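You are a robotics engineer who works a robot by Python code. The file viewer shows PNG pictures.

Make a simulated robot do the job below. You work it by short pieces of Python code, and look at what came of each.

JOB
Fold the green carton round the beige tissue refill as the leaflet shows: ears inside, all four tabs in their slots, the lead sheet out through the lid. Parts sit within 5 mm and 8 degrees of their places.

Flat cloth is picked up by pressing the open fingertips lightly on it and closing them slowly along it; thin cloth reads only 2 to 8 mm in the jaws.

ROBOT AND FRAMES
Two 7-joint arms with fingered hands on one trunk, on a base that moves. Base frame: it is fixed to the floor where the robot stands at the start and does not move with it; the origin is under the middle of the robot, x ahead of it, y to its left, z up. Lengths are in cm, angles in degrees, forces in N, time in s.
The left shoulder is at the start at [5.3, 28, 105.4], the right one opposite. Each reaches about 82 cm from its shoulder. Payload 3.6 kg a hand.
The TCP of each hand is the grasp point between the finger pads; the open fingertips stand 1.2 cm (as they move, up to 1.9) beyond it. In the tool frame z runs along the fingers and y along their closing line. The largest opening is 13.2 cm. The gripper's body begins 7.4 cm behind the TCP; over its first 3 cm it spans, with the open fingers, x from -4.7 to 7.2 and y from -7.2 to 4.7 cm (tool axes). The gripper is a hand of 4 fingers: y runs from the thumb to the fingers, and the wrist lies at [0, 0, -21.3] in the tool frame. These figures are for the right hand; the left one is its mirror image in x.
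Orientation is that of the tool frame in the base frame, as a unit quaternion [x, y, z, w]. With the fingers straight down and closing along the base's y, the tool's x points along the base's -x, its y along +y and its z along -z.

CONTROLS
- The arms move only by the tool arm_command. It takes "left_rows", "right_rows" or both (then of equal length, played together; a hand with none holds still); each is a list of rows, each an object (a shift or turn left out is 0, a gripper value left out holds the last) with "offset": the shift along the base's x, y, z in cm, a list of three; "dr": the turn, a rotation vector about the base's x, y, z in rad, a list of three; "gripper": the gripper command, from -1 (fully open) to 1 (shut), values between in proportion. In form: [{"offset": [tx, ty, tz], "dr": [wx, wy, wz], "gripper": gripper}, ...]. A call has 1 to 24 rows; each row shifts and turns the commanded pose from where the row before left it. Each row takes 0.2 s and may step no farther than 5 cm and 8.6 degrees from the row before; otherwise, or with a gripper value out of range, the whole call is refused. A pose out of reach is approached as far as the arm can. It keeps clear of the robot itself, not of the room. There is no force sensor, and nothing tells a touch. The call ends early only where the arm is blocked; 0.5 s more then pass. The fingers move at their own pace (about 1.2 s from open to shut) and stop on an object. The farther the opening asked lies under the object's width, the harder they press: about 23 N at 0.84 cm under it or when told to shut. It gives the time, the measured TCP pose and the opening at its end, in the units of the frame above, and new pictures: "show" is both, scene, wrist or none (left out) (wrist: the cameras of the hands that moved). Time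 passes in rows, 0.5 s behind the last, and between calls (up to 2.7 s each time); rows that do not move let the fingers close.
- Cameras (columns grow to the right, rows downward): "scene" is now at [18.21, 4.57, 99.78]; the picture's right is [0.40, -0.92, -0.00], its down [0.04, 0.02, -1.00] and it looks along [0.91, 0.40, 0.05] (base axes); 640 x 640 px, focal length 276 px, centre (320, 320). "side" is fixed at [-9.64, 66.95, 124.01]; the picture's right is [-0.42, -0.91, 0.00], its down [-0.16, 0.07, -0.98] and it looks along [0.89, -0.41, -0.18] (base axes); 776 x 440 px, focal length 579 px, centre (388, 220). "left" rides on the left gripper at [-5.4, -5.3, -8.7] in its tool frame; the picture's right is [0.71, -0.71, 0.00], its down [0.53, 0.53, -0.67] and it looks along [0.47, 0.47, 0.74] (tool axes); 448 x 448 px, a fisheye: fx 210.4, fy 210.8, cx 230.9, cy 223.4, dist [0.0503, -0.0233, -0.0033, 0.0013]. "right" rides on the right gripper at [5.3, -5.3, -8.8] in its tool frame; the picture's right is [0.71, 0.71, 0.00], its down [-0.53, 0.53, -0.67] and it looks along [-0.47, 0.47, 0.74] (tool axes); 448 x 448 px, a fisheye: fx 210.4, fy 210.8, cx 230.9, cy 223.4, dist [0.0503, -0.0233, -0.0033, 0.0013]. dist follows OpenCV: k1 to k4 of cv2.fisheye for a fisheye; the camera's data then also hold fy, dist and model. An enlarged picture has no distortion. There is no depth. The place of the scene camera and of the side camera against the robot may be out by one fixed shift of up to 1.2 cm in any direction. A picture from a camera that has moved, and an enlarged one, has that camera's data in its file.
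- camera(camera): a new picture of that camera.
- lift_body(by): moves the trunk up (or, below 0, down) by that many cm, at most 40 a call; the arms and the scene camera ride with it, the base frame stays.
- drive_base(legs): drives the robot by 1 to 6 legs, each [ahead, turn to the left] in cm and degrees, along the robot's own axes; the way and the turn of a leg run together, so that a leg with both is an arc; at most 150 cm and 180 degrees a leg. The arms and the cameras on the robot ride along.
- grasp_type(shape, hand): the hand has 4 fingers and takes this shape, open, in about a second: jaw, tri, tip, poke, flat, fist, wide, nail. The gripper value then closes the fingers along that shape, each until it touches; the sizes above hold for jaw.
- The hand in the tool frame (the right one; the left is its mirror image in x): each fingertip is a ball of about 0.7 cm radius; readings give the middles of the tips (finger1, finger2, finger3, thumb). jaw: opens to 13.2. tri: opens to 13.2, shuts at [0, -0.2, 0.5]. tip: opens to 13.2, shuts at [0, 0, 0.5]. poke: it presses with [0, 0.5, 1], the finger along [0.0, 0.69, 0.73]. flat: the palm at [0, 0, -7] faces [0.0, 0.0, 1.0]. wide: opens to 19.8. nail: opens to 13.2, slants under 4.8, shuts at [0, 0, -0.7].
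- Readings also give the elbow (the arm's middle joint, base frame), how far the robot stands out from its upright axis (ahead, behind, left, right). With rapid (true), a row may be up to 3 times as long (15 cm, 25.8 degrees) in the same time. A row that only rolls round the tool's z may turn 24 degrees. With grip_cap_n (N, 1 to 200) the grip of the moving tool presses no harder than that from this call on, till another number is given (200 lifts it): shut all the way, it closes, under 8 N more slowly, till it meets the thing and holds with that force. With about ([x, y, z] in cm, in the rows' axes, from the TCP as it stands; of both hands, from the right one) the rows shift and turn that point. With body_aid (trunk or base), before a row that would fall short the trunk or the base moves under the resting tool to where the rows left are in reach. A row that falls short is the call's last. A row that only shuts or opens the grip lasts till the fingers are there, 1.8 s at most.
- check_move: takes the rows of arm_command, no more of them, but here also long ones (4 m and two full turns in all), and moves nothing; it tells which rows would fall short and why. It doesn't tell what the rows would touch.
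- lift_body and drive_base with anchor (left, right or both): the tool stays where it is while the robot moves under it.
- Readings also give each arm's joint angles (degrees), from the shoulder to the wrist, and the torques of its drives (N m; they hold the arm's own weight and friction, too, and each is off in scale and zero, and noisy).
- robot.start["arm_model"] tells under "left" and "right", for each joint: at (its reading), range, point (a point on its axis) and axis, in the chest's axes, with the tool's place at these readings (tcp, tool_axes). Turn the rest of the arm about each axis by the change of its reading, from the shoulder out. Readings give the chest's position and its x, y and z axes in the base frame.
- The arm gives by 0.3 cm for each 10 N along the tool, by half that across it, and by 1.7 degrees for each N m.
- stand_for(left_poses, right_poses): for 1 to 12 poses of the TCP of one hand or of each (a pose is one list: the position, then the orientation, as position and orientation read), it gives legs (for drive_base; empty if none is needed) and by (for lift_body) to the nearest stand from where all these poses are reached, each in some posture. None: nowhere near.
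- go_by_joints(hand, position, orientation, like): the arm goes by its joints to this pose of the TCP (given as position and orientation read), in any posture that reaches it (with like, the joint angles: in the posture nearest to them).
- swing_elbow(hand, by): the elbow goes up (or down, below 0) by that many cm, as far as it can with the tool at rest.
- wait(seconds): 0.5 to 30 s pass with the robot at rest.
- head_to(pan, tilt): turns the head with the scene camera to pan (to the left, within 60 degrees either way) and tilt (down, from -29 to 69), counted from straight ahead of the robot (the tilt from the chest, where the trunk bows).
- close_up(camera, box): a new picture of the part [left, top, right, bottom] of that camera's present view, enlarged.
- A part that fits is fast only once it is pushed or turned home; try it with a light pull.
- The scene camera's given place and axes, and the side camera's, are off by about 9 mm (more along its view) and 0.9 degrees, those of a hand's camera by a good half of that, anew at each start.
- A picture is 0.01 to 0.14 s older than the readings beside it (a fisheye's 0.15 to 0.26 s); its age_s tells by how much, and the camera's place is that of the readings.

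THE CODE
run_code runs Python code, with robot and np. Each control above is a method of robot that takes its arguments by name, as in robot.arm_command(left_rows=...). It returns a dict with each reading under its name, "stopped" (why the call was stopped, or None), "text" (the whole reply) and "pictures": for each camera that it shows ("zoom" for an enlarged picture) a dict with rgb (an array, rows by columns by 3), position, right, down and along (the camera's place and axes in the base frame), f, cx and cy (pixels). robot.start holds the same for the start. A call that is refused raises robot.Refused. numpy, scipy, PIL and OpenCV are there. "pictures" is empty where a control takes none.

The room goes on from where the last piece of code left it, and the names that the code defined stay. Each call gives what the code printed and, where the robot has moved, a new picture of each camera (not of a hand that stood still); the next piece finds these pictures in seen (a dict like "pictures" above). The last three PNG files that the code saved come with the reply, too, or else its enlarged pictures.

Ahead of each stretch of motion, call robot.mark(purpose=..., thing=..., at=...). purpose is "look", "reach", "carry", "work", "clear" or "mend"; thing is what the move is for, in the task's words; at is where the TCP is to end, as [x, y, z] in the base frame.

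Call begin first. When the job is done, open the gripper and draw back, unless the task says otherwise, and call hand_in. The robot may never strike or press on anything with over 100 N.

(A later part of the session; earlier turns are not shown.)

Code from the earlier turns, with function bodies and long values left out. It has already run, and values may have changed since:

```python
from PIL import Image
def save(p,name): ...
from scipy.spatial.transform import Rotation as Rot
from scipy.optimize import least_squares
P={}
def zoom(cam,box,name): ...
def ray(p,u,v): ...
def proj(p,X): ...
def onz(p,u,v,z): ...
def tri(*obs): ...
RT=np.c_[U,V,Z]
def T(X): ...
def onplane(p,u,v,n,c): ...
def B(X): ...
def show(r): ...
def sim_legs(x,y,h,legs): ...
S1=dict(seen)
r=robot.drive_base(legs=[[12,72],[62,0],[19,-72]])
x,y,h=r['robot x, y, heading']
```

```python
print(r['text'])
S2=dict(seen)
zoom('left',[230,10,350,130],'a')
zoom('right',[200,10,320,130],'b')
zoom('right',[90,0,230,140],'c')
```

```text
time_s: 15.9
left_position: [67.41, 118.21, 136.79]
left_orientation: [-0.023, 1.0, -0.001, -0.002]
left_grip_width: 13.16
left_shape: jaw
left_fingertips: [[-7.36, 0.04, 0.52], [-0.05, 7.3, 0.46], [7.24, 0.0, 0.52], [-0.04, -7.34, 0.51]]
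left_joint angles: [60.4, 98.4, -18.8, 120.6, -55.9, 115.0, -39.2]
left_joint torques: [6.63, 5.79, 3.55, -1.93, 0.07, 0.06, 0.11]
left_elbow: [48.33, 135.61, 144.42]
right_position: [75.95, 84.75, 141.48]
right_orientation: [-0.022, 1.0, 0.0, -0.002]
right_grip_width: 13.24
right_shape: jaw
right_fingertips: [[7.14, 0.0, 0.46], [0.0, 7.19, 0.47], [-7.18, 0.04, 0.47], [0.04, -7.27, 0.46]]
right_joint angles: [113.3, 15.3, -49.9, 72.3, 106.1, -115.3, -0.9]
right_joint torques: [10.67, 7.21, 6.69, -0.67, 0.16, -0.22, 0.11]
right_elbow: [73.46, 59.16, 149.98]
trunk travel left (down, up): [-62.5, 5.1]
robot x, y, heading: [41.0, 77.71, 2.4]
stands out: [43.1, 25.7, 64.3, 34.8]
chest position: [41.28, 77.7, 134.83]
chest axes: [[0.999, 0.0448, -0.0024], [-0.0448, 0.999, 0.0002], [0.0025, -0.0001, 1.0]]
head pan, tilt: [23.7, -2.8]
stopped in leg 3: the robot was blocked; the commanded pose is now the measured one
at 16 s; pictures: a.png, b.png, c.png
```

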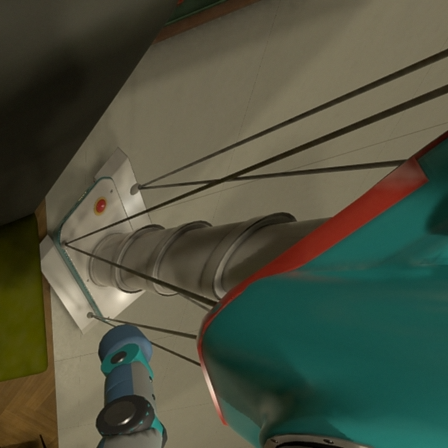

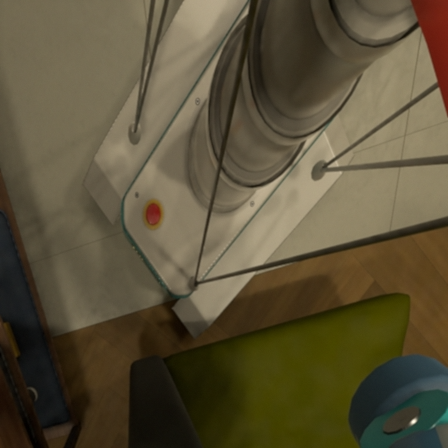

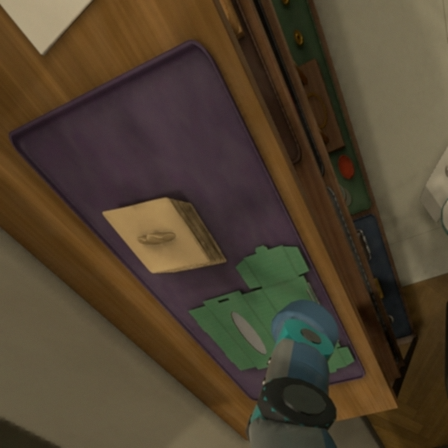

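```python
for z in (0,10,20,25):
    print(z,'base FL',T(onz(P['b'],195,336,z)),T(onz(P['a'],41,262,z)),'FR',T(onz(P['b'],84,185,z)),'RL',T(onz(P['b'],343,172,z)))
for z in (40,45,48):
    print(z,'seat',T(onz(P['b'],165,358,z)),T(onz(P['b'],408,294,z)),T(onz(P['a'],37,217,z)),T(onz(P['a'],47,372,z)))
X,e=tri((P['b'],408,294),(P['a'],47,372)); print(T(X),e)
X,e=tri((P['b'],195,336),(P['a'],41,262)); print(T(X),e)
X,e=tri((S2['scene'],360,500),(S1['scene'],162,375)); print('backrest corner',T(X),e)
X,e=tri((S2['scene'],236,490),(S1['scene'],132,378)); print('backrest corner',T(X),e)
X,e=tri((S2['scene'],384,566),(S1['scene'],213,431)); print('table corner',T(X),e)
for z in (22,30,45): print(z,'backrest bottom',T(onz(P['b'],131,362,z)),T(onz(P['b'],160,357,z)))
print('low shelf',[T(onz(P['b'],*uv,z)) for uv in [(0,180),(76,425)] for z in (10,20)])
zoom('scene',[220,440,420,640],'a2')
```

```text
0 base FL [  4.66 118.37   0.  ] [  0.64 114.26   0.  ] FR [30.04 80.25  0.  ] RL [-36.89  92.7    0.  ]
10 base FL [  5.8  117.42  10.  ] [  1.06 115.66  10.  ] FR [29.49 81.84 10.  ] RL [-32.99  93.46  10.  ]
20 base FL [  6.94 116.47  20.  ] [  1.48 117.07  20.  ] FR [28.94 83.43 20.  ] RL [-29.08  94.21  20.  ]
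25 base FL [  7.51 115.99  25.  ] [  1.69 117.77  25.  ] FR [28.67 84.22 25.  ] RL [-27.13  94.59  25.  ]
40 seat [ 16.86 117.25  40.  ] [-38.2  117.38  40.  ] [ 14.19 120.17  40.  ] [-41.01 120.69  40.  ]
45 seat [ 17.08 116.65  45.  ] [-35.48 116.78  45.  ] [ 13.84 120.86  45.  ] [-38.74 121.35  45.  ]
48 seat [ 17.22 116.29  48.  ] [-33.85 116.42  48.  ] [ 13.62 121.27  48.  ] [-37.38 121.75  48.  ]
[-46.97 118.99  25.26] [0.69, 0.69]
[  3.52 116.59  11.22] [2.52, 2.52]
backrest corner [ 25.77 119.74 116.11] [0.04, 0.04]
backrest corner [ 17.97 129.38 114.74] [0.15, 0.15]
table corner [ 47.96 138.42  87.97] [0.11, 0.11]
22 backrest bottom [ 25.73 118.23  22.  ] [ 17.41 118.86  22.  ]
30 backrest bottom [ 25.48 117.35  30.  ] [ 17.68 117.94  30.  ]
45 backrest bottom [ 25.02 115.69  45.  ] [ 18.19 116.21  45.  ]
low shelf [array([49.47, 76.63, 10.  ]), array([47.5 , 78.58, 20.  ]), array([ 48.64, 132.93,  10.  ]), array([ 46.73, 130.87,  20.  ])]
at 16 s; pictures: a2.png
```

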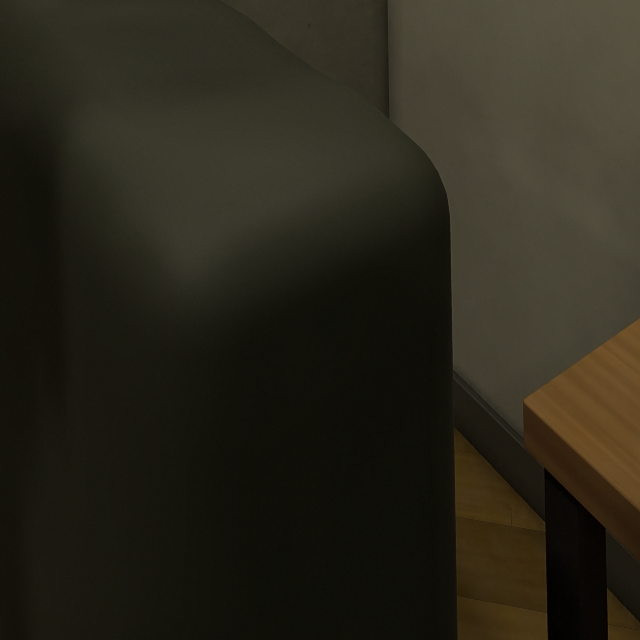

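```python
robot.mark(purpose='reach',thing='tissue refill',at=list(B([73.5,85,92])))
r=robot.drive_base(legs=[[1.5,-21],[21,-10]]); show(r)
x,y,h=r['robot x, y, heading']; print(T([x,y,0]),h+30)
r=robot.head_to(pan=12,tilt=52); show(r)
```

```text
stopped None
time_s 19.3
robot x, y, heading [62.41, 69.93, -28.6]
chest position [62.22, 70.16, 134.83]
chest axes [[0.8793, -0.4762, 0.0003], [0.4762, 0.8793, -0.0003], [-0.0001, 0.0004, 1.0]]
stands out [42.8, 25.0, 64.4, 34.7]
trunk travel left (down, up) [-62.5, 5.1]
head pan, tilt [23.7, -2.8]
left T [ 45.83 131.82 136.78] q [0.245, 0.97, 0.0, -0.001] w 13.16 elbow [ 27.35 149.53 144.5 ] j [60.3, 98.5, -18.7, 120.7, -55.9, 114.9, -39.2]
right T [ 53.7   98.25 141.69] q [0.245, 0.97, -0.002, 0.0] w 13.24 elbow [ 51.29  72.34 149.92] j [113.3, 15.3, -49.9, 72.3, 106.1, -115.3, -0.9]
[19.08 91.77  0.  ] 1.3999999999999986
stopped None
time_s 20.9
robot x, y, heading [62.41, 69.93, -28.6]
chest position [62.43, 69.91, 134.69]
chest axes [[0.8794, -0.4762, -0.0014], [0.4762, 0.8794, -0.0001], [0.0012, -0.0006, 1.0]]
stands out [43.0, 25.5, 64.4, 34.8]
trunk travel left (down, up) [-62.5, 5.1]
head pan, tilt [12.1, 52.0]
left T [ 45.98 131.75 136.88] q [0.245, 0.97, 0.0, -0.002] w 13.16 elbow [ 27.35 149.53 144.5 ] j [60.3, 98.5, -18.7, 120.7, -55.9, 114.9, -39.2]
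right T [ 53.77  98.27 141.58] q [0.245, 0.97, -0.001, -0.001] w 13.24 elbow [ 51.29  72.34 149.92] j [113.3, 15.3, -49.9, 72.3, 106.0, -115.3, -0.9]
at 21 s; pictures: scene, right, left, side
```

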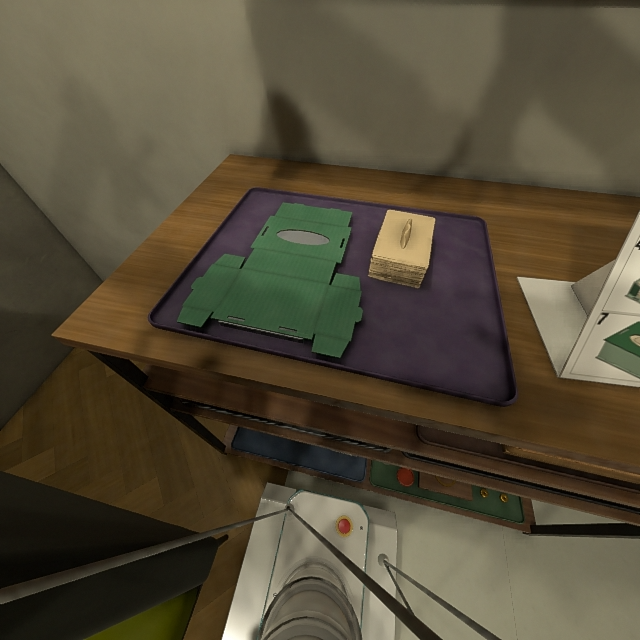

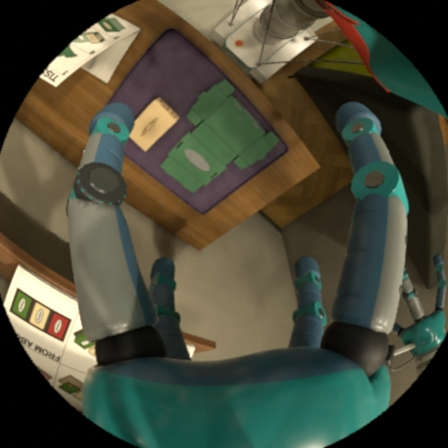

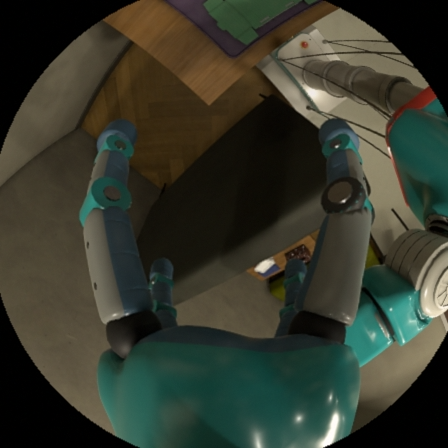

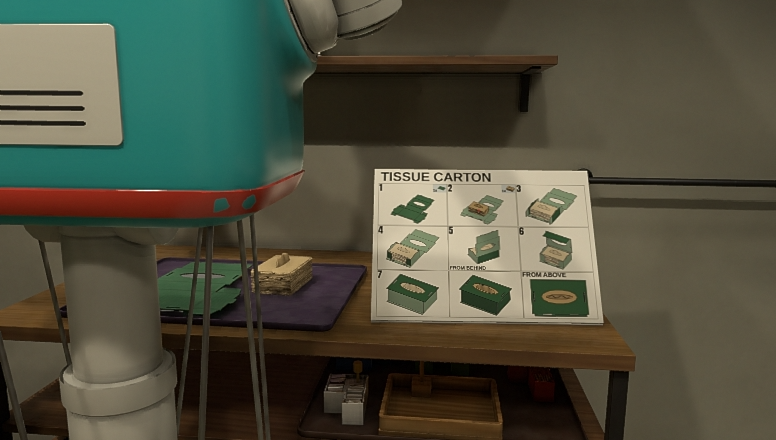

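```python
S3=dict(seen); R3=r
zoom('scene',[170,245,280,355],'c3L')
zoom('scene',[265,255,375,365],'c3R')
zoom('scene',[245,185,360,300],'c3F')
print({a:b for a,b in S3['scene'].items() if a!='rgb'}, T(S3['scene']['position']))
```

```text
{'position': array([ 77.71,  63.82, 119.77]), 'right': array([-0.28, -0.96, -0.  ]), 'down': array([-0.76,  0.22, -0.62]), 'along': array([ 0.59, -0.17, -0.79]), 'f': 276.1, 'cx': 320.0, 'cy': 320.0, 'age_s': 0.03} [ 35.39  94.12 119.77]
at 21 s; pictures: c3L.png, c3R.png, c3F.png
```

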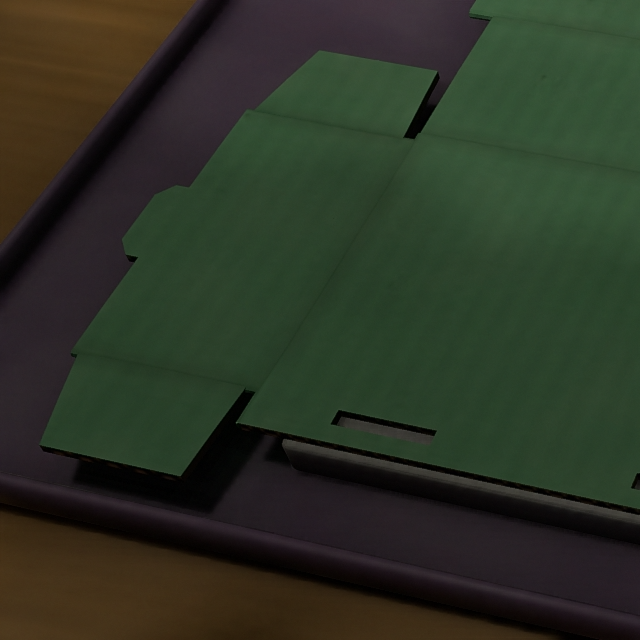

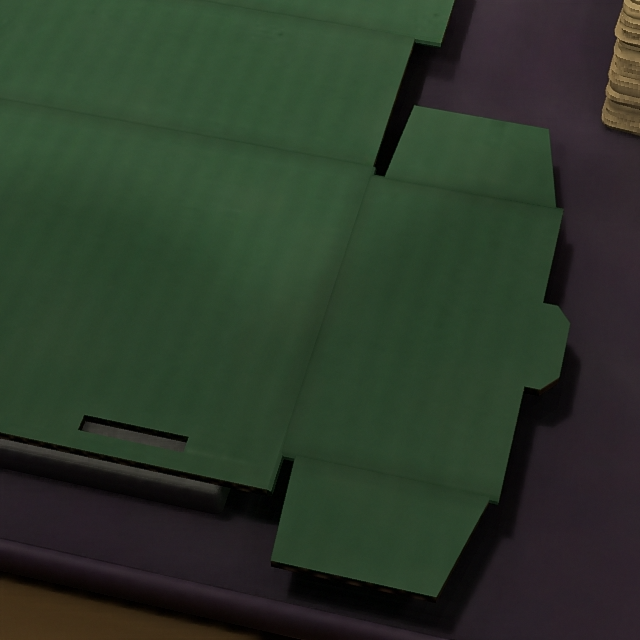

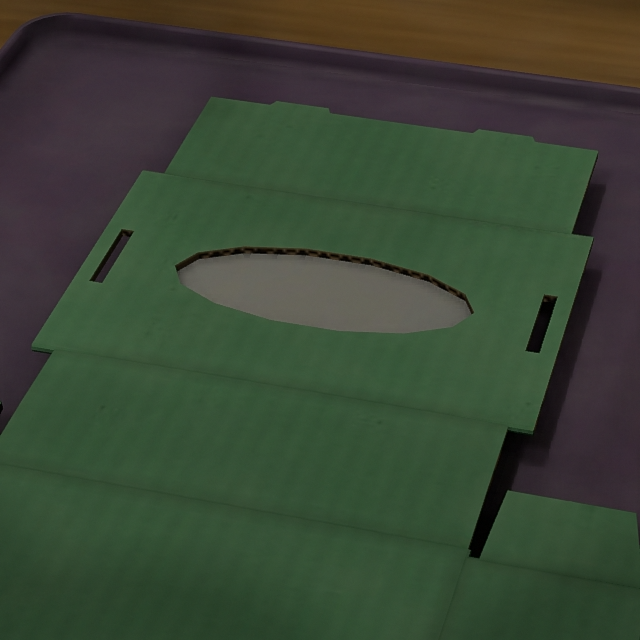

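```python
zoom('scene',[350,195,455,300],'c3B')
zoom('right',[155,75,285,205],'r3')
zoom('right',[115,85,195,165],'r3B')
```

```text
at 21 s; pictures: c3B.png, r3.png, r3B.png
```

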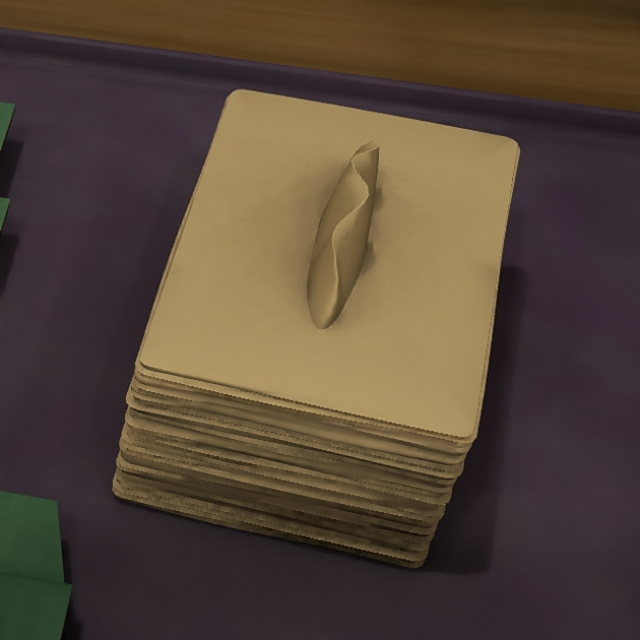

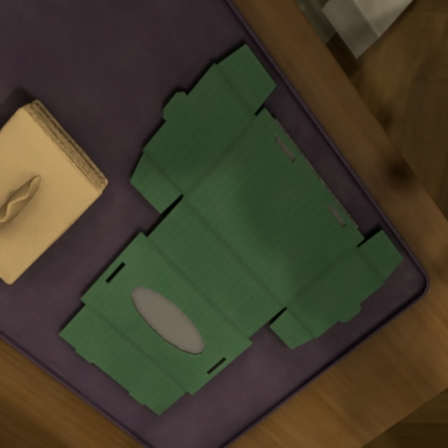

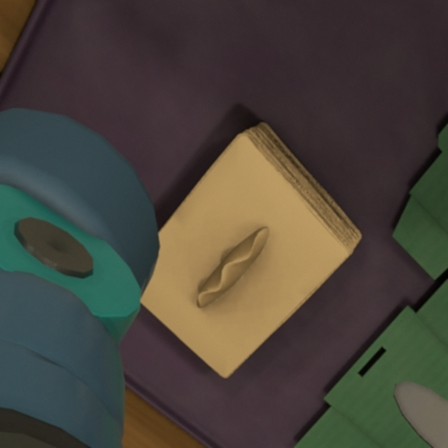

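```python
OBS={
'eFLo':[('c3L',41,445),('r3',402,259),('s3',21,230),('c2',44,274),('s1',35,295)],
'eFLi':[('c3L',183,473),('r3',382,230),('s3',139,234),('c2',60,290)],
'eBLo':[('c3L',319,51),('r3',293,349),('s3',303,84),('c2',226,231)],
'eBLi':[('c3L',438,70),('r3',270,326),('s3',407,89),('c2',247,244)],
'eFRi':[('c3R',271,562),('r3',276,85),('s3',647,261),('c2',150,369)],
'eFRo':[('c3R',438,596),('r3',247,43),('c2',174,393),('s1',548,321)],
'eBRi':[('c3R',414,105),('r3',160,213),('s2',107,288),('c2',354,311)],
'eBRo':[('c3R',549,128),('r3',130,181),('s2',217,293),('c2',382,331)],
'fFL':[('c3F',211,97),('r3',160,414),('c2',438,200),('s1',477,107)],
'fFR':[('c3F',598,151),('r3',60,333),('s2',283,149)],
'lNL':[('c3F',32,347),('r3',251,343),('s3',444,67),('c2',279,236)],
'lNR':[('c3F',533,430),('r3',141,233),('s2',146,265),('c2',388,302)],
'lFR':[('c3F',593,237),('r3',81,299),('s2',254,186)],
'lFL':[('c3F',143,170),('r3',196,396),('s1',418,130)],
'bFL':[('c3L',236,422),('s3',190,217),('c2',88,287)],
'bFR':[('c3R',272,488),('s3',657,241),('c2',171,361),('r3',263,108)],
'rTFL':[('c3B',135,365),('s2',274,184),('c2',416,279),('r3B',356,247)],
'rTFR':[('c3B',476,440),('s2',513,201),('c2',483,326),('r3B',242,129)],
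'rTBL':[('c3B',229,87),('s2',425,91),('r3B',226,380)],
'rTBR':[('c3B',521,137),('s2',640,103)],
'rBFR':[('c3B',424,571),('s2',516,335),('c2',485,401),('r3B',263,120)],
'rBFL':[('c3B',109,495),('s2',279,317),('c2',417,350),('r3B',363,236)],
}
for k,o in OBS.items():
    X,e=tri(*[(P[n],u,v) for n,u,v in o]); print(k,T(X),e)
```

```text
eFLo [ 52.58 117.34  90.5 ] [0.57, 0.39, 0.69, 0.54, 0.72]
eFLi [ 52.42 113.74  90.7 ] [0.54, 0.26, 0.96, 0.32]
eBLo [ 67.22 117.09  90.87] [0.73, 0.37, 1.21, 0.45]
eBLi [ 67.24 113.42  90.81] [0.83, 0.27, 1.26, 0.47]
eFRi [52.38 98.31 90.28] [1.1, 0.44, 1.22, 0.37]
eFRo [52.36 94.62 90.12] [1.22, 0.58, 0.37, 1.3]
eBRi [67.49 98.03 90.3 ] [1.29, 0.42, 1.41, 0.56]
eBRo [67.48 94.3  90.17] [1.36, 0.49, 1.49, 0.53]
fFL [ 85.08 112.5   90.87] [1.3, 0.39, 0.77, 1.65]
fFR [85.83 98.26 89.8 ] [1.54, 0.57, 1.66]
lNL [ 70.15 113.58  90.71] [0.96, 0.16, 1.23, 0.57]
lNR [70.29 97.83 90.28] [1.28, 0.38, 1.52, 0.62]
lFR [80.8  97.64 89.7 ] [1.47, 0.54, 1.57]
lFL [ 80.13 113.68  90.42] [0.97, 0.57, 1.52]
bFL [ 54.36 113.27  90.57] [0.6, 0.93, 0.36]
bFR [54.21 98.79 90.23] [1.09, 1.19, 0.38, 0.36]
rTFL [69.04 92.88 93.57] [1.49, 1.66, 0.71, 0.73]
rTFR [68.78 84.55 93.14] [1.61, 1.68, 0.73, 0.67]
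rTBL [83.46 91.69 92.7 ] [1.55, 1.58, 0.65]
rTBR [87.69 83.38 90.92] [1.02, 1.02]
rBFR [68.93 84.56 88.46] [1.54, 1.62, 0.71, 0.67]
rBFL [69.51 92.97 88.77] [1.44, 1.59, 0.6, 0.52]
at 21 s; pictures: none, as the robot has not moved
```

```python
AM=robot.start['arm_model']
def fk(h,q):
    m=AM[h]; R=np.eye(3); t=np.zeros(3); pts=[]; axs=[]
    for i in range(7):
        p=R@np.array(m['point'][i])+t; a=R@np.array(m['axis'][i]); a/=np.linalg.norm(a); pts.append(p); axs.append(a)
        Ri=Rot.from_rotvec(a*np.radians(q[i]-m['at'][i])).as_matrix(); R=Ri@R; t=Ri@(t-p)+p
    return R@np.array(m['tcp'])+t, R@np.array(m['tool_axes']).T, np.array(pts), np.array(axs)
def chest(r): return np.array(r['chest position']), np.array(r['chest axes']).T
def fkT(h,q,r):
    c,Rc=chest(r); p,R,pts,axs=fk(h,q)
    return T(c+Rc@p), RT.T@Rc@R, T(c+pts@Rc.T), axs@Rc.T@RT
def poseT(r,h): return T(r[h+'_position']), RT.T@Rot.from_quat(r[h+'_orientation']).as_matrix()
for h in ('left','right'):
    p,R,pts,_=fkT(h,R3[h+'_joint angles'],R3); print(p,poseT(R3,h)[0]); print(R); print(pts)
def ik(h,p,R,q0,r,elb=None,w=0.02):
    lo,hi=np.array(AM[h]['range']).T
    def f(q):
        pp,RR,pts,_=fkT(h,q,r)
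        e=[pp-p, 30*Rot.from_matrix(RR@R.T).as_rotvec(), w*0.1*(q-q0)]
        if elb is not None: e.append([0.3*(pts[3][2]-elb)])
        return np.concatenate(e)
    s=least_squares(f,np.clip(q0,lo+1e-3,hi-1e-3),bounds=(lo,hi)); pp,RR,pts,_=fkT(h,s.x,r)
    return s.x,np.linalg.norm(pp-p),np.degrees(Rot.from_matrix(RR@R.T).magnitude()),pts
D0=np.diag([-1.,1,-1])
def Rz(d): return Rot.from_euler('z',d,degrees=True).as_matrix()
def Rx(d): return Rot.from_euler('x',d,degrees=True).as_matrix()
def Ry(d): return Rot.from_euler('y',d,degrees=True).as_matrix()
qL=np.array(R3['left_joint angles']); qR=np.array(R3['right_joint angles'])
for name,h,p,R,q0 in [('pick+90','right',[75.5,88.2,92],Rz(90)@D0,qR),('pick-90','right',[75.5,88.2,92],Rz(-90)@D0,qR),('place','right',[60,106,94],D0,qR),('pokeR','right',[58,95,89.3],Rx(30)@D0,qR),('pokeL','left',[58,117,89.3],Rx(-30)@Rz(180)@D0,np.array([80,50,0,70,-60,60,100.]))]:
    for elb in (118,125,132):
        q,e,ea,pts=ik(h,np.array(p,float),R,q0,R3,elb); print(name,q,round(e,2),round(ea,1),'elbow',pts[3],'wrist',pts[5])
```

```text
[ 45.9  131.7  136.82] [ 45.98 131.75 136.88]
[[-1.   -0.03 -0.  ]
 [-0.03  1.   -0.  ]
 [ 0.   -0.   -1.  ]]
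[[ 20.44 113.25 134.84]
 [ 22.   119.81 135.79]
 [ 22.99 128.88 137.86]
 [ 27.47 149.42 144.49]
 [ 34.31 145.18 149.85]
 [ 45.92 131.74 158.11]
 [ 45.91 131.73 152.61]]
[ 53.76  98.16 141.64] [ 53.77  98.27 141.58]
[[-1.   -0.03  0.  ]
 [-0.03  1.   -0.  ]
 [-0.   -0.   -1.  ]]
[[ 21.61  70.35 134.83]
 [ 23.61  64.43 137.51]
 [ 32.17  66.05 140.95]
 [ 51.25  72.45 149.93]
 [ 53.96  80.47 154.58]
 [ 53.76  98.19 162.92]
 [ 53.76  98.18 157.43]]
pick+90 [  61.23  -10.97   -0.11   23.51    2.59  -78.91 -154.34] 1.17 1.5 elbow [ 48.75  75.52 121.25] wrist [ 73.97  87.48 113.59]
pick+90 [  74.2    -4.72  -94.16   11.83  100.24  -65.65 -148.4 ] 0.91 1.1 elbow [ 50.14  76.17 124.53] wrist [ 74.37  87.67 113.64]
pick+90 [  85.02   -4.1  -147.     25.51  157.46  -53.87 -149.54] 1.3 1.5 elbow [ 51.65  75.7  128.09] wrist [ 73.98  87.49 113.93]
pick-90 [ 61.23 -11.08   0.48  23.51   2.03 -78.92  25.53] 1.17 1.5 elbow [ 48.73  75.55 121.24] wrist [ 73.97  87.48 113.59]
pick-90 [ 74.2   -4.76 -94.26  11.74 100.36 -65.65  31.54] 0.9 1.1 elbow [ 50.13  76.18 124.52] wrist [ 74.37  87.67 113.64]
pick-90 [  85.01   -4.1  -147.     25.51  157.47  -53.88   30.45] 1.3 1.5 elbow [ 51.65  75.7  128.08] wrist [ 73.98  87.49 113.93]
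place [ 58.08 -23.   -40.1   36.15  26.44 -85.97 -32.15] 0.36 0.5 elbow [ 43.37  82.06 119.72] wrist [ 59.69 105.57 115.33]
place [ 75.98 -17.33 -85.01  32.03  80.02 -71.3  -23.28] 0.0 0.0 elbow [ 46.64  82.22 125.  ] wrist [ 60.   106.   115.29]
place [  96.53  -23.   -138.76   34.82  149.41  -52.29  -31.19] 0.26 0.3 elbow [ 45.89  85.64 130.94] wrist [ 59.8  105.74 115.43]
pokeR [ 53.14  22.83 -81.78  82.65  68.33 -43.53 -20.29] 0.0 0.0 elbow [ 48.85  58.88 118.  ] wrist [ 58.    84.36 107.73]
pokeR [  69.84   21.79 -104.89   82.58   80.29  -25.15  -11.21] 0.0 0.0 elbow [ 52.89  61.68 124.99] wrist [ 58.    84.36 107.74]
pokeR [  87.19   12.02 -130.55   82.05  119.42   -2.86  -26.93] 0.01 0.0 elbow [ 54.42  68.8  131.89] wrist [ 57.99  84.36 107.75]
pokeL [ 29.03  51.92 -53.85  90.39 -94.77  56.27 115.23] 0.0 0.0 elbow [ 35.22 142.26 118.  ] wrist [ 58.   127.64 107.73]
pokeL [ 48.6   58.25 -85.05  90.88 -76.81  37.24 113.35] 0.0 0.0 elbow [ 40.39 142.82 124.99] wrist [ 58.   127.64 107.73]
pokeL [  72.63   53.17 -122.62   90.5   -32.25   18.51   85.49] 0.0 0.0 elbow [ 46.68 138.78 131.94] wrist [ 58.   127.64 107.74]
at 21 s; pictures: none, as the robot has not moved
```

```python
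META={}
for n in ['s1','s2','s3']: META[n]=('side','side')
META['c2']=('scene','c2'); 
for n in ['c3L','c3R','c3F','c3B']: META[n]=('scene','c3')
for n in ['r3','r3B']: META[n]=('right','r3')
def add(name,lst): OBS.setdefault(name,[]).extend(lst)
add('wFL',[('c3L',72,353)]); add('wBL',[('c3L',247,110)]); add('wFR',[('c3R',500,497)]); add('wBR',[('c3R',563,208)])
add('bBL',[('c3L',414,138)]); add('bBR',[('c3R',375,165),('c3F',469,548)])
add('hFR',[('c3R',283,456)]); add('hFL',[('c3L',253,391)]); add('hBR',[('c3R',375,175)])
add('sL1',[('c3L',338,410)]); add('sL2',[('c3L',436,430)]); add('sL3',[('c3L',431,445)]); add('sL4',[('c3L',331,424)])
add('sR2',[('c3R',84,416)]); add('sR1',[('c3R',188,437)]); add('sR4',[('c3R',184,452)]); add('sR3',[('c3R',79,430)])
add('tR1',[('c3R',544,302)]); add('tR2',[('c3R',570,322)]); add('tR3',[('c3R',560,377)]); add('tR4',[('c3R',524,387)])
add('qL1',[('c3F',122,230)]);add('qL2',[('c3F',133,231)]);add('qL3',[('c3F',101,282)]);add('qL4',[('c3F',90,280)])
add('qR2',[('c3F',544,296)]);add('qR1',[('c3F',557,297)]);add('qR4',[('c3F',540,352)]);add('qR3',[('c3F',526,350)])
add('gL1',[('c3F',276,101)]);add('gL2',[('c3F',328,108)]);add('gR2',[('c3F',478,129)]);add('gR1',[('c3F',532,137)])
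add('kR',[('c3R',415,40),('c3F',507,426)])
# symmetric pairs on the flat blank: key -> (left name, right name)
PAIRS={'eFo':('eFLo','eFRo'),'eFi':('eFLi','eFRi'),'eBo':('eBLo','eBRo'),'eBi':('eBLi','eBRi'),'fF':('fFL','fFR'),'lN':('lNL','lNR'),'lF':('lFL','lFR'),'bF':('bFL','bFR'),'bB':('bBL','bBR'),'wF':('wFL','wFR'),'wB':('wBL','wBR'),'hF':('hFL','hFR'),'hB':(None,'hBR'),'k':(None,'kR')}
for i in '1234': PAIRS['s'+i]=('sL'+i,'sR'+i); PAIRS['q'+i]=('qL'+i,'qR'+i); PAIRS['t'+i]=(None,'tR'+i)
for i in '12': PAIRS['g'+i]=('gL'+i,'gR'+i)
CAL={c:np.zeros(6) for c in ('scene','side','left','right')}
def corr(p,c,s=None):
    M=np.c_[p['right'],p['down'],p['along']]; u_,_,vt=np.linalg.svd(M); M=u_@vt
    q=dict(p); d=np.array(c)+(0 if s is None else s)
    q['position']=np.array(p['position'])+M@d[:3]; M2=M@Rot.from_rotvec(np.radians(d[3:])).as_matrix()
    q['right'],q['down'],q['along']=M2.T; return q
PRI={'scene':[.55,.55,.9,.55,.55,.55],'side':[.8,.8,1.0,.55,.55,.55],'left':[.3,.3,.45,.3,.3,.3],'right':[.3,.3,.45,.3,.3,.3]}
def BA(verbose=True):
    global CAL,SHOT,DIM,POSE,REF
    cams=list(CAL); shots=sorted({META[n][1] for o in OBS.values() for n,_,_ in o}); keys=list(PAIRS)
    def unpack(x):
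        i=0; cal={c:x[6*j:6*j+6] for j,c in enumerate(cams)}; i=6*len(cams)
        sh={s:x[i+6*j:i+6*j+6] for j,s in enumerate(shots)}; i+=6*len(shots)
        pose=x[i:i+4]; i+=4; dim={k:x[i+2*j:i+2*j+2] for j,k in enumerate(keys)}; i+=2*len(keys)
        return cal,sh,pose,dim,x[i:i+7]
    def pts(pose,dim,ref):
        out={}; R=Rz(pose[3])
        for k,(l,r_) in PAIRS.items():
            if l: out[l]=pose[:3]+R@np.array([dim[k][0],dim[k][1],0])
            if r_: out[r_]=pose[:3]+R@np.array([dim[k][0],-dim[k][1],0])
        R=Rz(ref[3])
        for n,(sa,sb,sz) in dict(rTFL=(-1,1,0),rTFR=(-1,-1,0),rTBL=(1,1,0),rTBR=(1,-1,0),rBFR=(-1,-1,-1),rBFL=(-1,1,-1)).items():
            out[n]=ref[:3]+R@np.array([sa*ref[4]/2,sb*ref[5]/2,sz*ref[6]])
        return out
    def f(x,rep=False):
        cal,sh,pose,dim,ref=unpack(x); X=pts(pose,dim,ref); e=[]; PC={n:corr(P[n],cal[META[n][0]],sh[META[n][1]]) for n in META}
        for k,o in OBS.items():
            if k not in X: continue
            for n,u,v in o:
                d=proj(PC[n],B(X[k]))-[u,v]; e.append(d/(4 if k[0]=='r' else 1.5))
                if rep and np.hypot(*d)>3.5: print('  out',k,n,d)
        for c in cams: e.append(cal[c]/PRI[c])
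        for s in shots: e.append(sh[s]/(np.array([.3,.3,.3,.2,.2,.2]) if s in('c2',) else np.array([.08,.08,.08,.1,.1,.1])))
        e.append([(dim['wF'][0]+dim['wB'][0])*100])
        return np.concatenate(e)
    d0=[]
    for k in keys:
        n,u,v=OBS[PAIRS[k][1]][0]; X=T(onz(P[n],u,v,90.3)); d0+= [X[0]-60,106-X[1]]
    x0=np.r_[np.zeros(6*len(cams)+6*len(shots)),60,106,90.3,0,d0,75.5,88.2,93.2,0,13,8.3,4.6]
    s=least_squares(f,x0,loss='soft_l1'); CAL,SHOT,POSE,DIM,REF=unpack(s.x)
    sd=unpack(np.sqrt(np.diag(np.linalg.inv(s.jac.T@s.jac))))
    if verbose:
        f(s.x,True); print('cost',s.cost)
        for c in cams: print(c,CAL[c],sd[0][c])
        print('pose',POSE,sd[2]); print('refill',REF,sd[4]); print({k:v.round(2).tolist() for k,v in DIM.items()})
BA()
```

```text
out eFRi c3R [ 0.57 -4.16]
  out lFL r3 [-3.72 -1.35]
  out rTFL r3B [-5.66  5.77]
  out bBL c3L [ 3.19 -4.57]
cost 34.65702234210359
scene [ 0.53  0.7  -0.87 -0.84  0.27  0.54] [0.41 0.38 0.38 0.15 0.19 0.19]
side [ 0.19  0.37 -0.42 -0.42 -0.71 -0.45] [0.52 0.43 0.66 0.13 0.25 0.14]
left [ 0. -0. -0.  0.  0.  0.] [0.3  0.3  0.45 0.3  0.3  0.3 ]
right [-0.06  0.14  0.63 -0.22 -0.24  0.14] [0.28 0.31 0.47 0.32 0.32 0.25]
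pose [ 60.72 106.86  87.92  -1.22] [0.37 0.44 0.41 0.23]
refill [76.65 88.17 91.25 -5.42 13.84  8.74  4.75] [0.41 0.42 0.41 0.38 0.19 0.09 0.1 ]
{'eFo': [-7.77, 12.11], 'eFi': [-7.74, 8.21], 'eBo': [7.8, 12.12], 'eBi': [7.82, 8.2], 'fF': [26.41, 7.6], 'lN': [10.65, 8.38], 'lF': [21.07, 8.42], 'bF': [-5.91, 7.7], 'bB': [5.1, 7.67], 'wF': [-4.83, 13.01], 'wB': [4.83, 12.99], 'hF': [-4.92, 7.74], 'hB': [4.81, 7.74], 'k': [10.58, 7.61], 's1': [-4.95, 5.35], 'q1': [17.41, 7.82], 't1': [1.42, 13.04], 's2': [-4.96, 2.67], 'q2': [17.39, 7.39], 't2': [0.92, 13.8], 's3': [-5.39, 2.65], 'q3': [14.4, 7.4], 't3': [-0.91, 13.83], 's4': [-5.39, 5.36], 'q4': [14.42, 7.84], 't4': [-1.44, 13.01], 'g1': [26.74, 5.04], 'g2': [26.77, 2.95]}
at 21 s; pictures: none, as the robot has not moved
```

```python
from scipy.spatial.transform import Slerp
LAST=R3
CMD={h:poseT(R3,h) for h in ('left','right')}
def mkrows(h,poses,grips=None):
    p0,R0=CMD[h]; rows=[]
    for i,(p,R) in enumerate(poses):
        p=np.array(p,float)
        row={'offset':[float(x) for x in B(p-p0)],'dr':[float(x) for x in RT@Rot.from_matrix(R@R0.T).as_rotvec()]}
        if grips is not None and grips[i] is not None: row['gripper']=float(grips[i])
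        rows.append(row); p0,R0=p,R
    return rows
def seg(a,b,n,ease=True):
    (p0,R0),(p1,R1)=a,b; p0=np.array(p0,float); p1=np.array(p1,float); rv=Rot.from_matrix(R1@R0.T).as_rotvec(); out=[]
    for i in range(1,n+1):
        t=i/n
        if ease: t=0.5*t+0.5*(3*t*t-2*t**3)
        out.append((p0+(p1-p0)*t,Rot.from_rotvec(rv*t).as_matrix()@R0))
    return out
def brief(r):
    print('t',r['time_s'],'stopped',r['stopped'],'chest z',r['chest position'][2])
    for h in ('left','right'):
        p,R=poseT(r,h); e=p-CMD[h][0]; ea=np.degrees(Rot.from_matrix(R@CMD[h][1].T).as_rotvec())
        print(h,p,'err',e,ea,'w',r[h+'_grip_width'],'elbow',T(r[h+'_elbow']),'j',r[h+'_joint angles'])
def move(left=None,right=None,gl=None,gr=None,check=False,quiet=False,**kw):
    global LAST
    n=max(len(left or []),len(right or [])); a={}
    for h,ps,g in (('left',left,gl),('right',right,gr)):
        if ps:
            ps=list(ps)+[ps[-1]]*(n-len(ps))
            if g is not None: g=(list(g)+[None]*n)[:n]
            a[h+'_rows']=mkrows(h,ps,g)
    if check:
        print(robot.check_move(**a)['text']); return
    r=robot.arm_command(**a,**kw); LAST=r
    for h,ps in (('left',left),('right',right)):
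        if ps: CMD[h]=(np.array(ps[-1][0],float),ps[-1][1])
    if r['stopped']:
        print('STOPPED',r['stopped'])
        for h,ps in (('left',left),('right',right)):
            if ps: CMD[h]=poseT(r,h)
    if not quiet: brief(r)
    return r
RPICK=Rz(-5)@Ry(-18)@D0
print(RPICK[:,2])
def Lori(t): return Rx(-30*t)@Rz(1.4+178.6*t)@D0
pl0=CMD['left'][0].copy(); pl1=np.array([56,126,104.])
Lpath=[(pl0+(pl1-pl0)*t,Lori(t)) for t in np.arange(1,25)/24]
Rpath=seg(CMD['right'],([71.5,88.6,105.],RPICK),24,ease=False)
move(Lpath,Rpath,check=True)
r=robot.grasp_type(shape='tip',hand='right'); print(r['right_fingertips'],r['right_grip_width'])
r=robot.grasp_type(shape='poke',hand='left'); print(r['left_fingertips'],r['left_grip_width'])
robot.mark(purpose='reach',thing='tissue refill',at=list(B([76.5,88.2,90.5])))
r=move(Lpath[:12],Rpath[:12])
```

```text
[ 0.31 -0.03 -0.95]
every row is in reach
left fingertips at the last pose, as now bent (base frame): [[105.0, 84.5, 103.6], [108.1, 75.4, 107.2], [117.6, 77.2, 103.6], [114.4, 86.3, 99.9]]
right fingertips at the last pose, as now bent (base frame): [[100.7, 44.7, 102.5], [110.5, 46.7, 104.8], [112.0, 36.9, 107.0], [102.2, 34.8, 104.8]]
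[[9.46, 0.0, -0.93], [0.0, 7.19, 0.47], [-9.5, -0.04, -0.92], [0.04, -7.27, 0.46]] 13.25
[[-1.71, -0.06, -2.44], [-0.01, 1.69, -2.39], [1.69, 0.03, -2.48], [-0.08, 0.15, 0.52]] 0.0
t 27.3 stopped None chest z 134.7
left [ 50.93 128.81 120.45] err [-0.06 -0.07  0.01] [ 0.28 -0.12 -0.26] w 0.0 elbow [ 26.62 150.33 142.03] j [44.2, 99.4, -38.0, 125.0, -66.2, 78.0, 38.1]
right [ 62.68  93.37 123.49] err [ 0.05 -0.06  0.2 ] [ 0.08  0.29 -0.23] w 13.23 elbow [ 54.3   65.16 144.59] j [101.4, 26.4, -75.3, 89.7, 94.7, -89.1, -2.6]
at 27 s; pictures: scene, right, left, side
```

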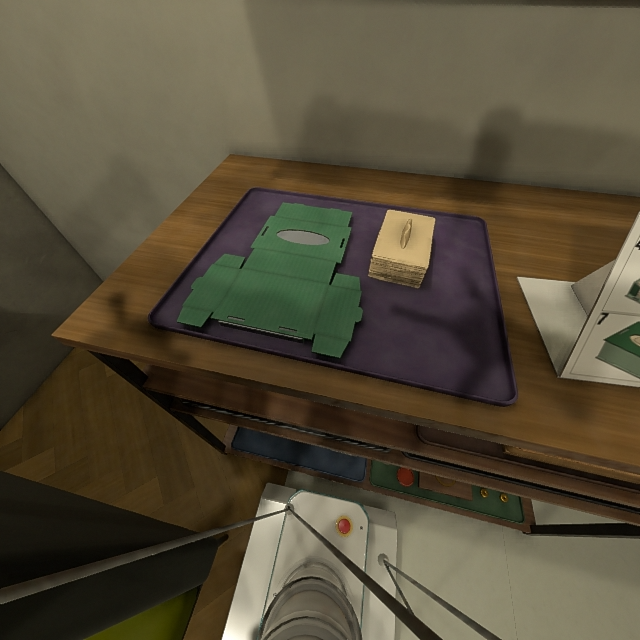

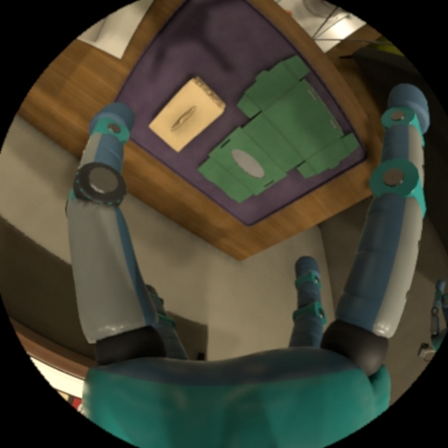

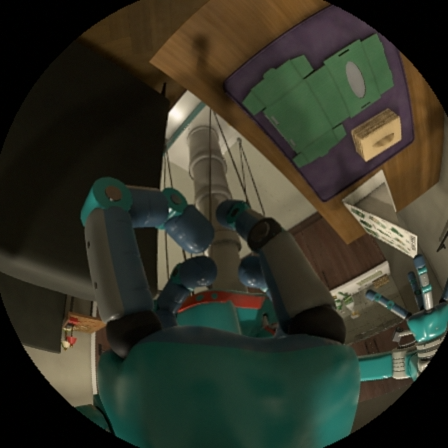

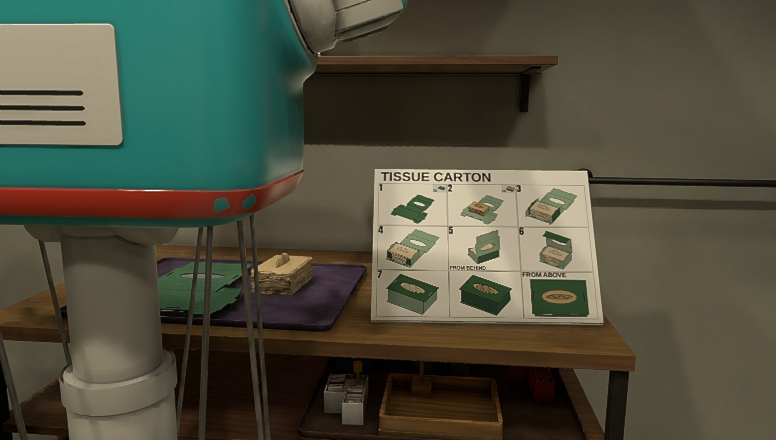

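```python
def zs(cam,box,name,shot,scale=2):
    p=zoom(cam,box,name); META[name]=(cam,shot)
    im=Image.fromarray(p['rgb']); im=im.resize((im.width*scale,im.height*scale),Image.BICUBIC); im.save(name+'.png'); return p
def h2(u,v): return ((u+0.5)/2-0.5,(v+0.5)/2-0.5)
zs('right',[195,45,365,215],'r4','r4')
zs('left',[238,20,398,180],'l4','l4')
zs('right',[140,65,235,160],'r4B','r4')
```

```text
at 27 s; pictures: r4.png, l4.png, r4B.png
```

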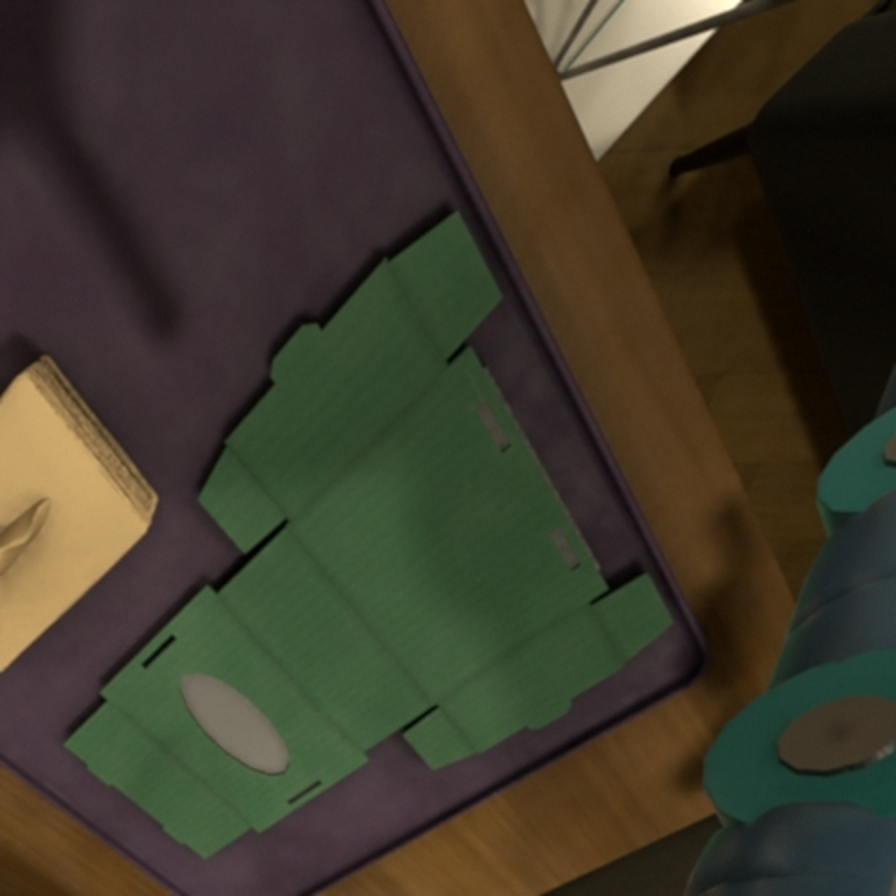

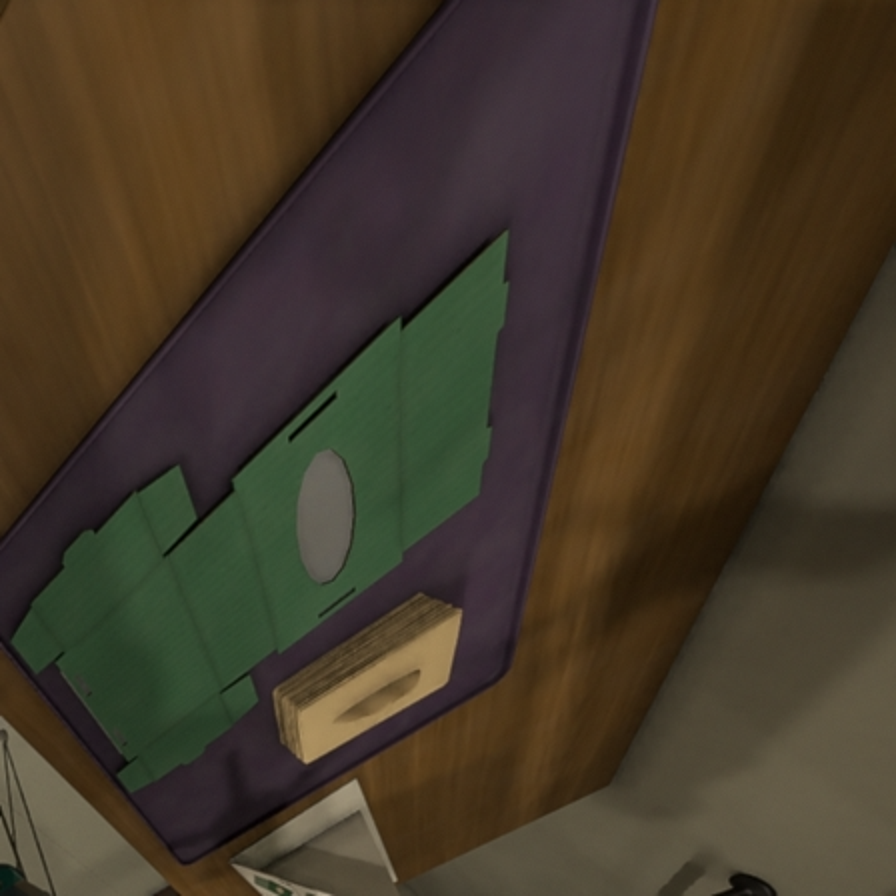

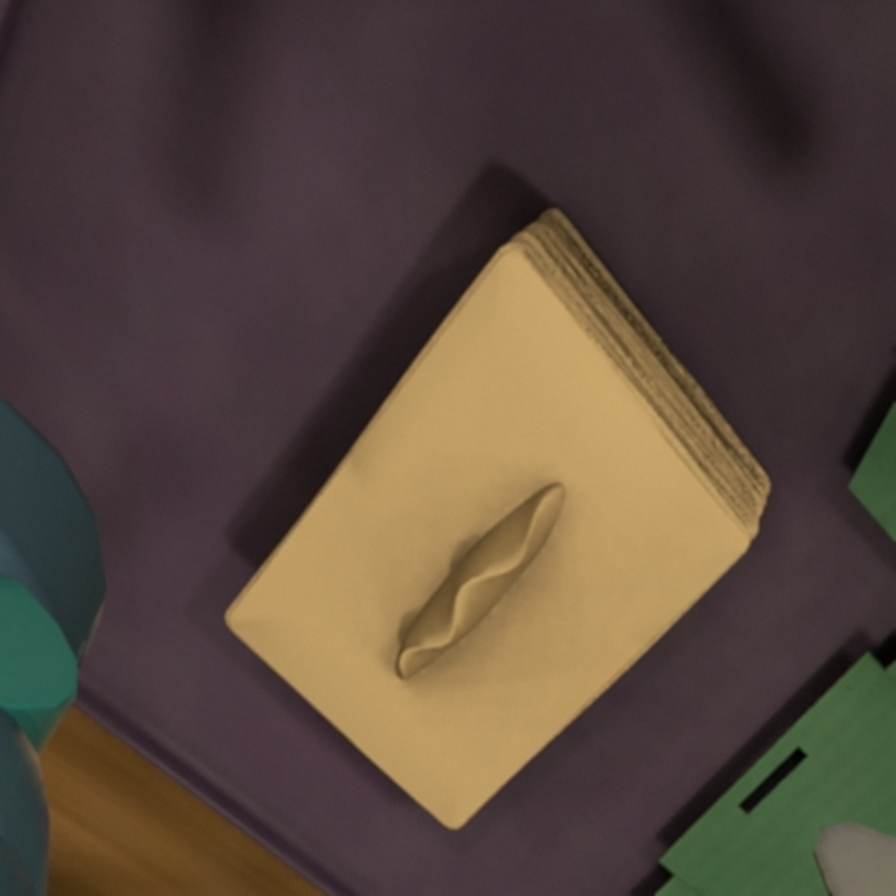

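```python
def adds(n,d,half=True):
    for k,uv in d.items(): add(k,[(n,*(h2(*uv) if half else uv))])
adds('r4',dict(eFRo=(456,211),eFRi=(500,296),wFR=(385,259),wBR=(225,439),eBRo=(198,498),eBRi=(245,554),bFR=(469,346),bFL=(608,591),eFLi=(646,573),eFLo=(672,622),eBLo=(434,770),eBLi=(403,734),lNR=(208,585),lFR=(100,692),fFR=(65,743),fFL=(204,858),lFL=(257,833),lNL=(367,762)))
adds('l4',dict(fFL=(508,230),lFL=(401,318),lNL=(232,480),eBLo=(179,465),eBLi=(197,521),eFLo=(12,641),eFLi=(34,673),fFR=(478,493),lFR=(402,559),lNR=(280,654),eBRi=(249,674),eBRo=(258,701),eFRo=(131,792),eFRi=(117,773),wBL=(137,491)))
adds('r4B',dict(rTFR=(507,241),rTFL=(754,540),rTBL=(455,834),rTBR=(222,618),rBFR=(555,205),rBFL=(774,484),lNR=(870,652),lFR=(661,860),eBRo=(850,486)))
BA()
```

```text
out eFRi c3R [ 0.69 -3.98]
  out lFL r3 [-4.01 -1.57]
  out rTFL r3B [-5.48  6.09]
  out bBL c3L [ 3.21 -4.57]
cost 41.325682424199286
scene [ 0.53  0.77 -0.93 -0.84  0.29  0.57] [0.29 0.28 0.28 0.14 0.17 0.17]
side [ 0.17  0.4  -0.56 -0.42 -0.67 -0.45] [0.47 0.33 0.56 0.13 0.22 0.14]
left [ 0.04 -0.   -0.39  0.04  0.24 -0.1 ] [0.26 0.25 0.39 0.26 0.28 0.25]
right [-0.09  0.1   0.41 -0.17 -0.16  0.2 ] [0.25 0.27 0.3  0.24 0.22 0.22]
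pose [ 60.66 106.82  87.9   -1.26] [0.27 0.28 0.28 0.19]
refill [76.6  88.11 91.22 -5.48 13.85  8.74  4.75] [0.3  0.27 0.28 0.33 0.16 0.08 0.1 ]
{'eFo': [-7.78, 12.12], 'eFi': [-7.75, 8.21], 'eBo': [7.8, 12.12], 'eBi': [7.81, 8.2], 'fF': [26.42, 7.6], 'lN': [10.65, 8.39], 'lF': [21.1, 8.41], 'bF': [-5.91, 7.7], 'bB': [5.1, 7.67], 'wF': [-4.83, 13.02], 'wB': [4.83, 13.01], 'hF': [-4.92, 7.74], 'hB': [4.81, 7.75], 'k': [10.58, 7.61], 's1': [-4.95, 5.35], 'q1': [17.41, 7.82], 't1': [1.42, 13.05], 's2': [-4.96, 2.67], 'q2': [17.4, 7.39], 't2': [0.92, 13.81], 's3': [-5.39, 2.65], 'q3': [14.4, 7.41], 't3': [-0.91, 13.84], 's4': [-5.4, 5.36], 'q4': [14.43, 7.84], 't4': [-1.44, 13.02], 'g1': [26.75, 5.04], 'g2': [26.78, 2.96]}
at 27 s; pictures: none, as the robot has not moved
```

```python
RPICK=Rz(-5.5)@Ry(-18)@D0
pl0=CMD['left'][0].copy(); pl1=np.array([59,126,101.])
Lpath=[(pl0+(pl1-pl0)*t,Lori(0.5+0.5*t)) for t in np.arange(1,13)/12]
gp=np.array([76.6,88.1,89.4])-1.1*RPICK[:,2]
Rpath=seg(CMD['right'],(gp-10.5*RPICK[:,2],RPICK),12)
print(Rpath[-1][0])
move(Lpath,Rpath,check=True)
r=move(Lpath,Rpath)
```

```text
[ 73.03  88.44 100.43]
every row is in reach
left fingertips at the last pose, as now bent (base frame): [[113.1, 81.7, 103.4], [113.9, 79.3, 104.3], [116.4, 79.8, 103.3], [113.9, 79.4, 100.6]]
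right fingertips at the last pose, as now bent (base frame): [[99.9, 45.4, 98.5], [111.8, 45.8, 100.2], [114.6, 34.9, 104.4], [103.4, 34.0, 100.1]]
t 30.2 stopped None chest z 134.96
left [ 58.98 125.85 100.97] err [-0.02 -0.15 -0.03] [ 0.08  0.14 -0.04] w 0.0 elbow [ 34.02 147.94 128.46] j [36.7, 72.6, -54.2, 97.9, -74.5, 60.8, 108.6]
right [ 73.07  88.33 100.57] err [ 0.04 -0.11  0.14] [-0.03 -0.12  0.13] w 13.23 elbow [ 54.51  64.6  131.21] j [80.1, 20.4, -90.7, 73.0, 67.7, -66.4, -7.0]
at 30 s; pictures: scene, right, left, side
```

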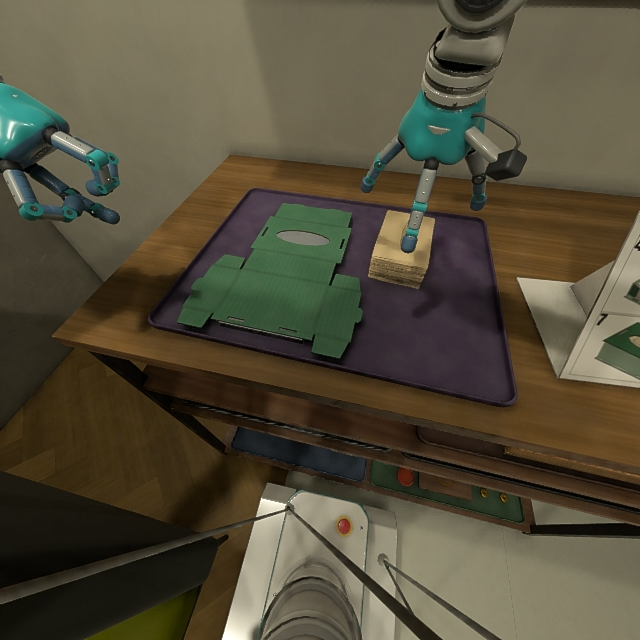

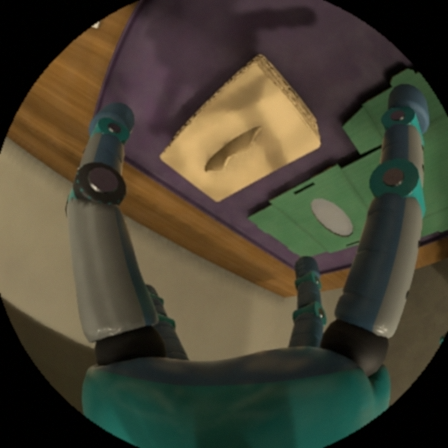

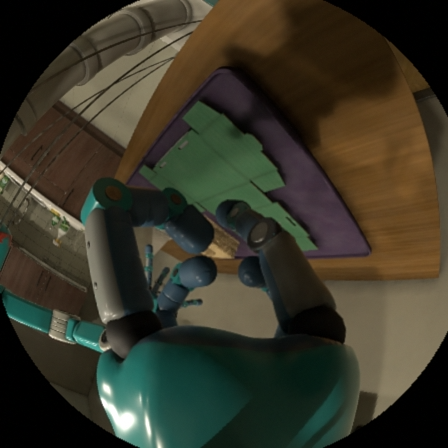

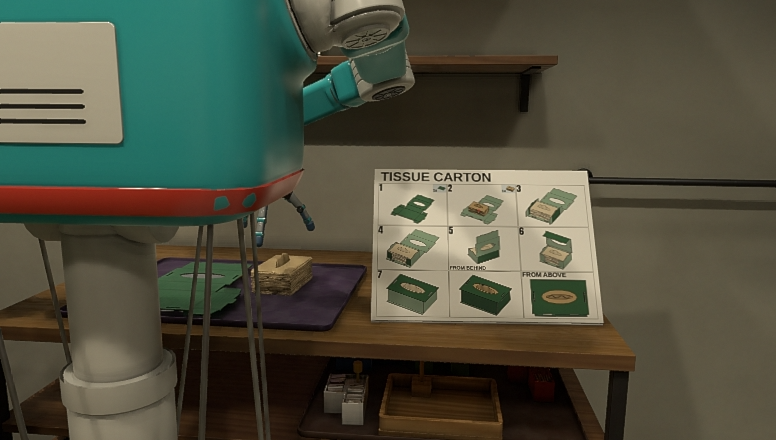

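```python
zs('right',[155,45,325,215],'r5B','r5')
zs('right',[245,120,385,260],'r5','r5')
zs('left',[135,85,305,255],'l5','l5')
```

```text
at 30 s; pictures: r5B.png, r5.png, l5.png
```

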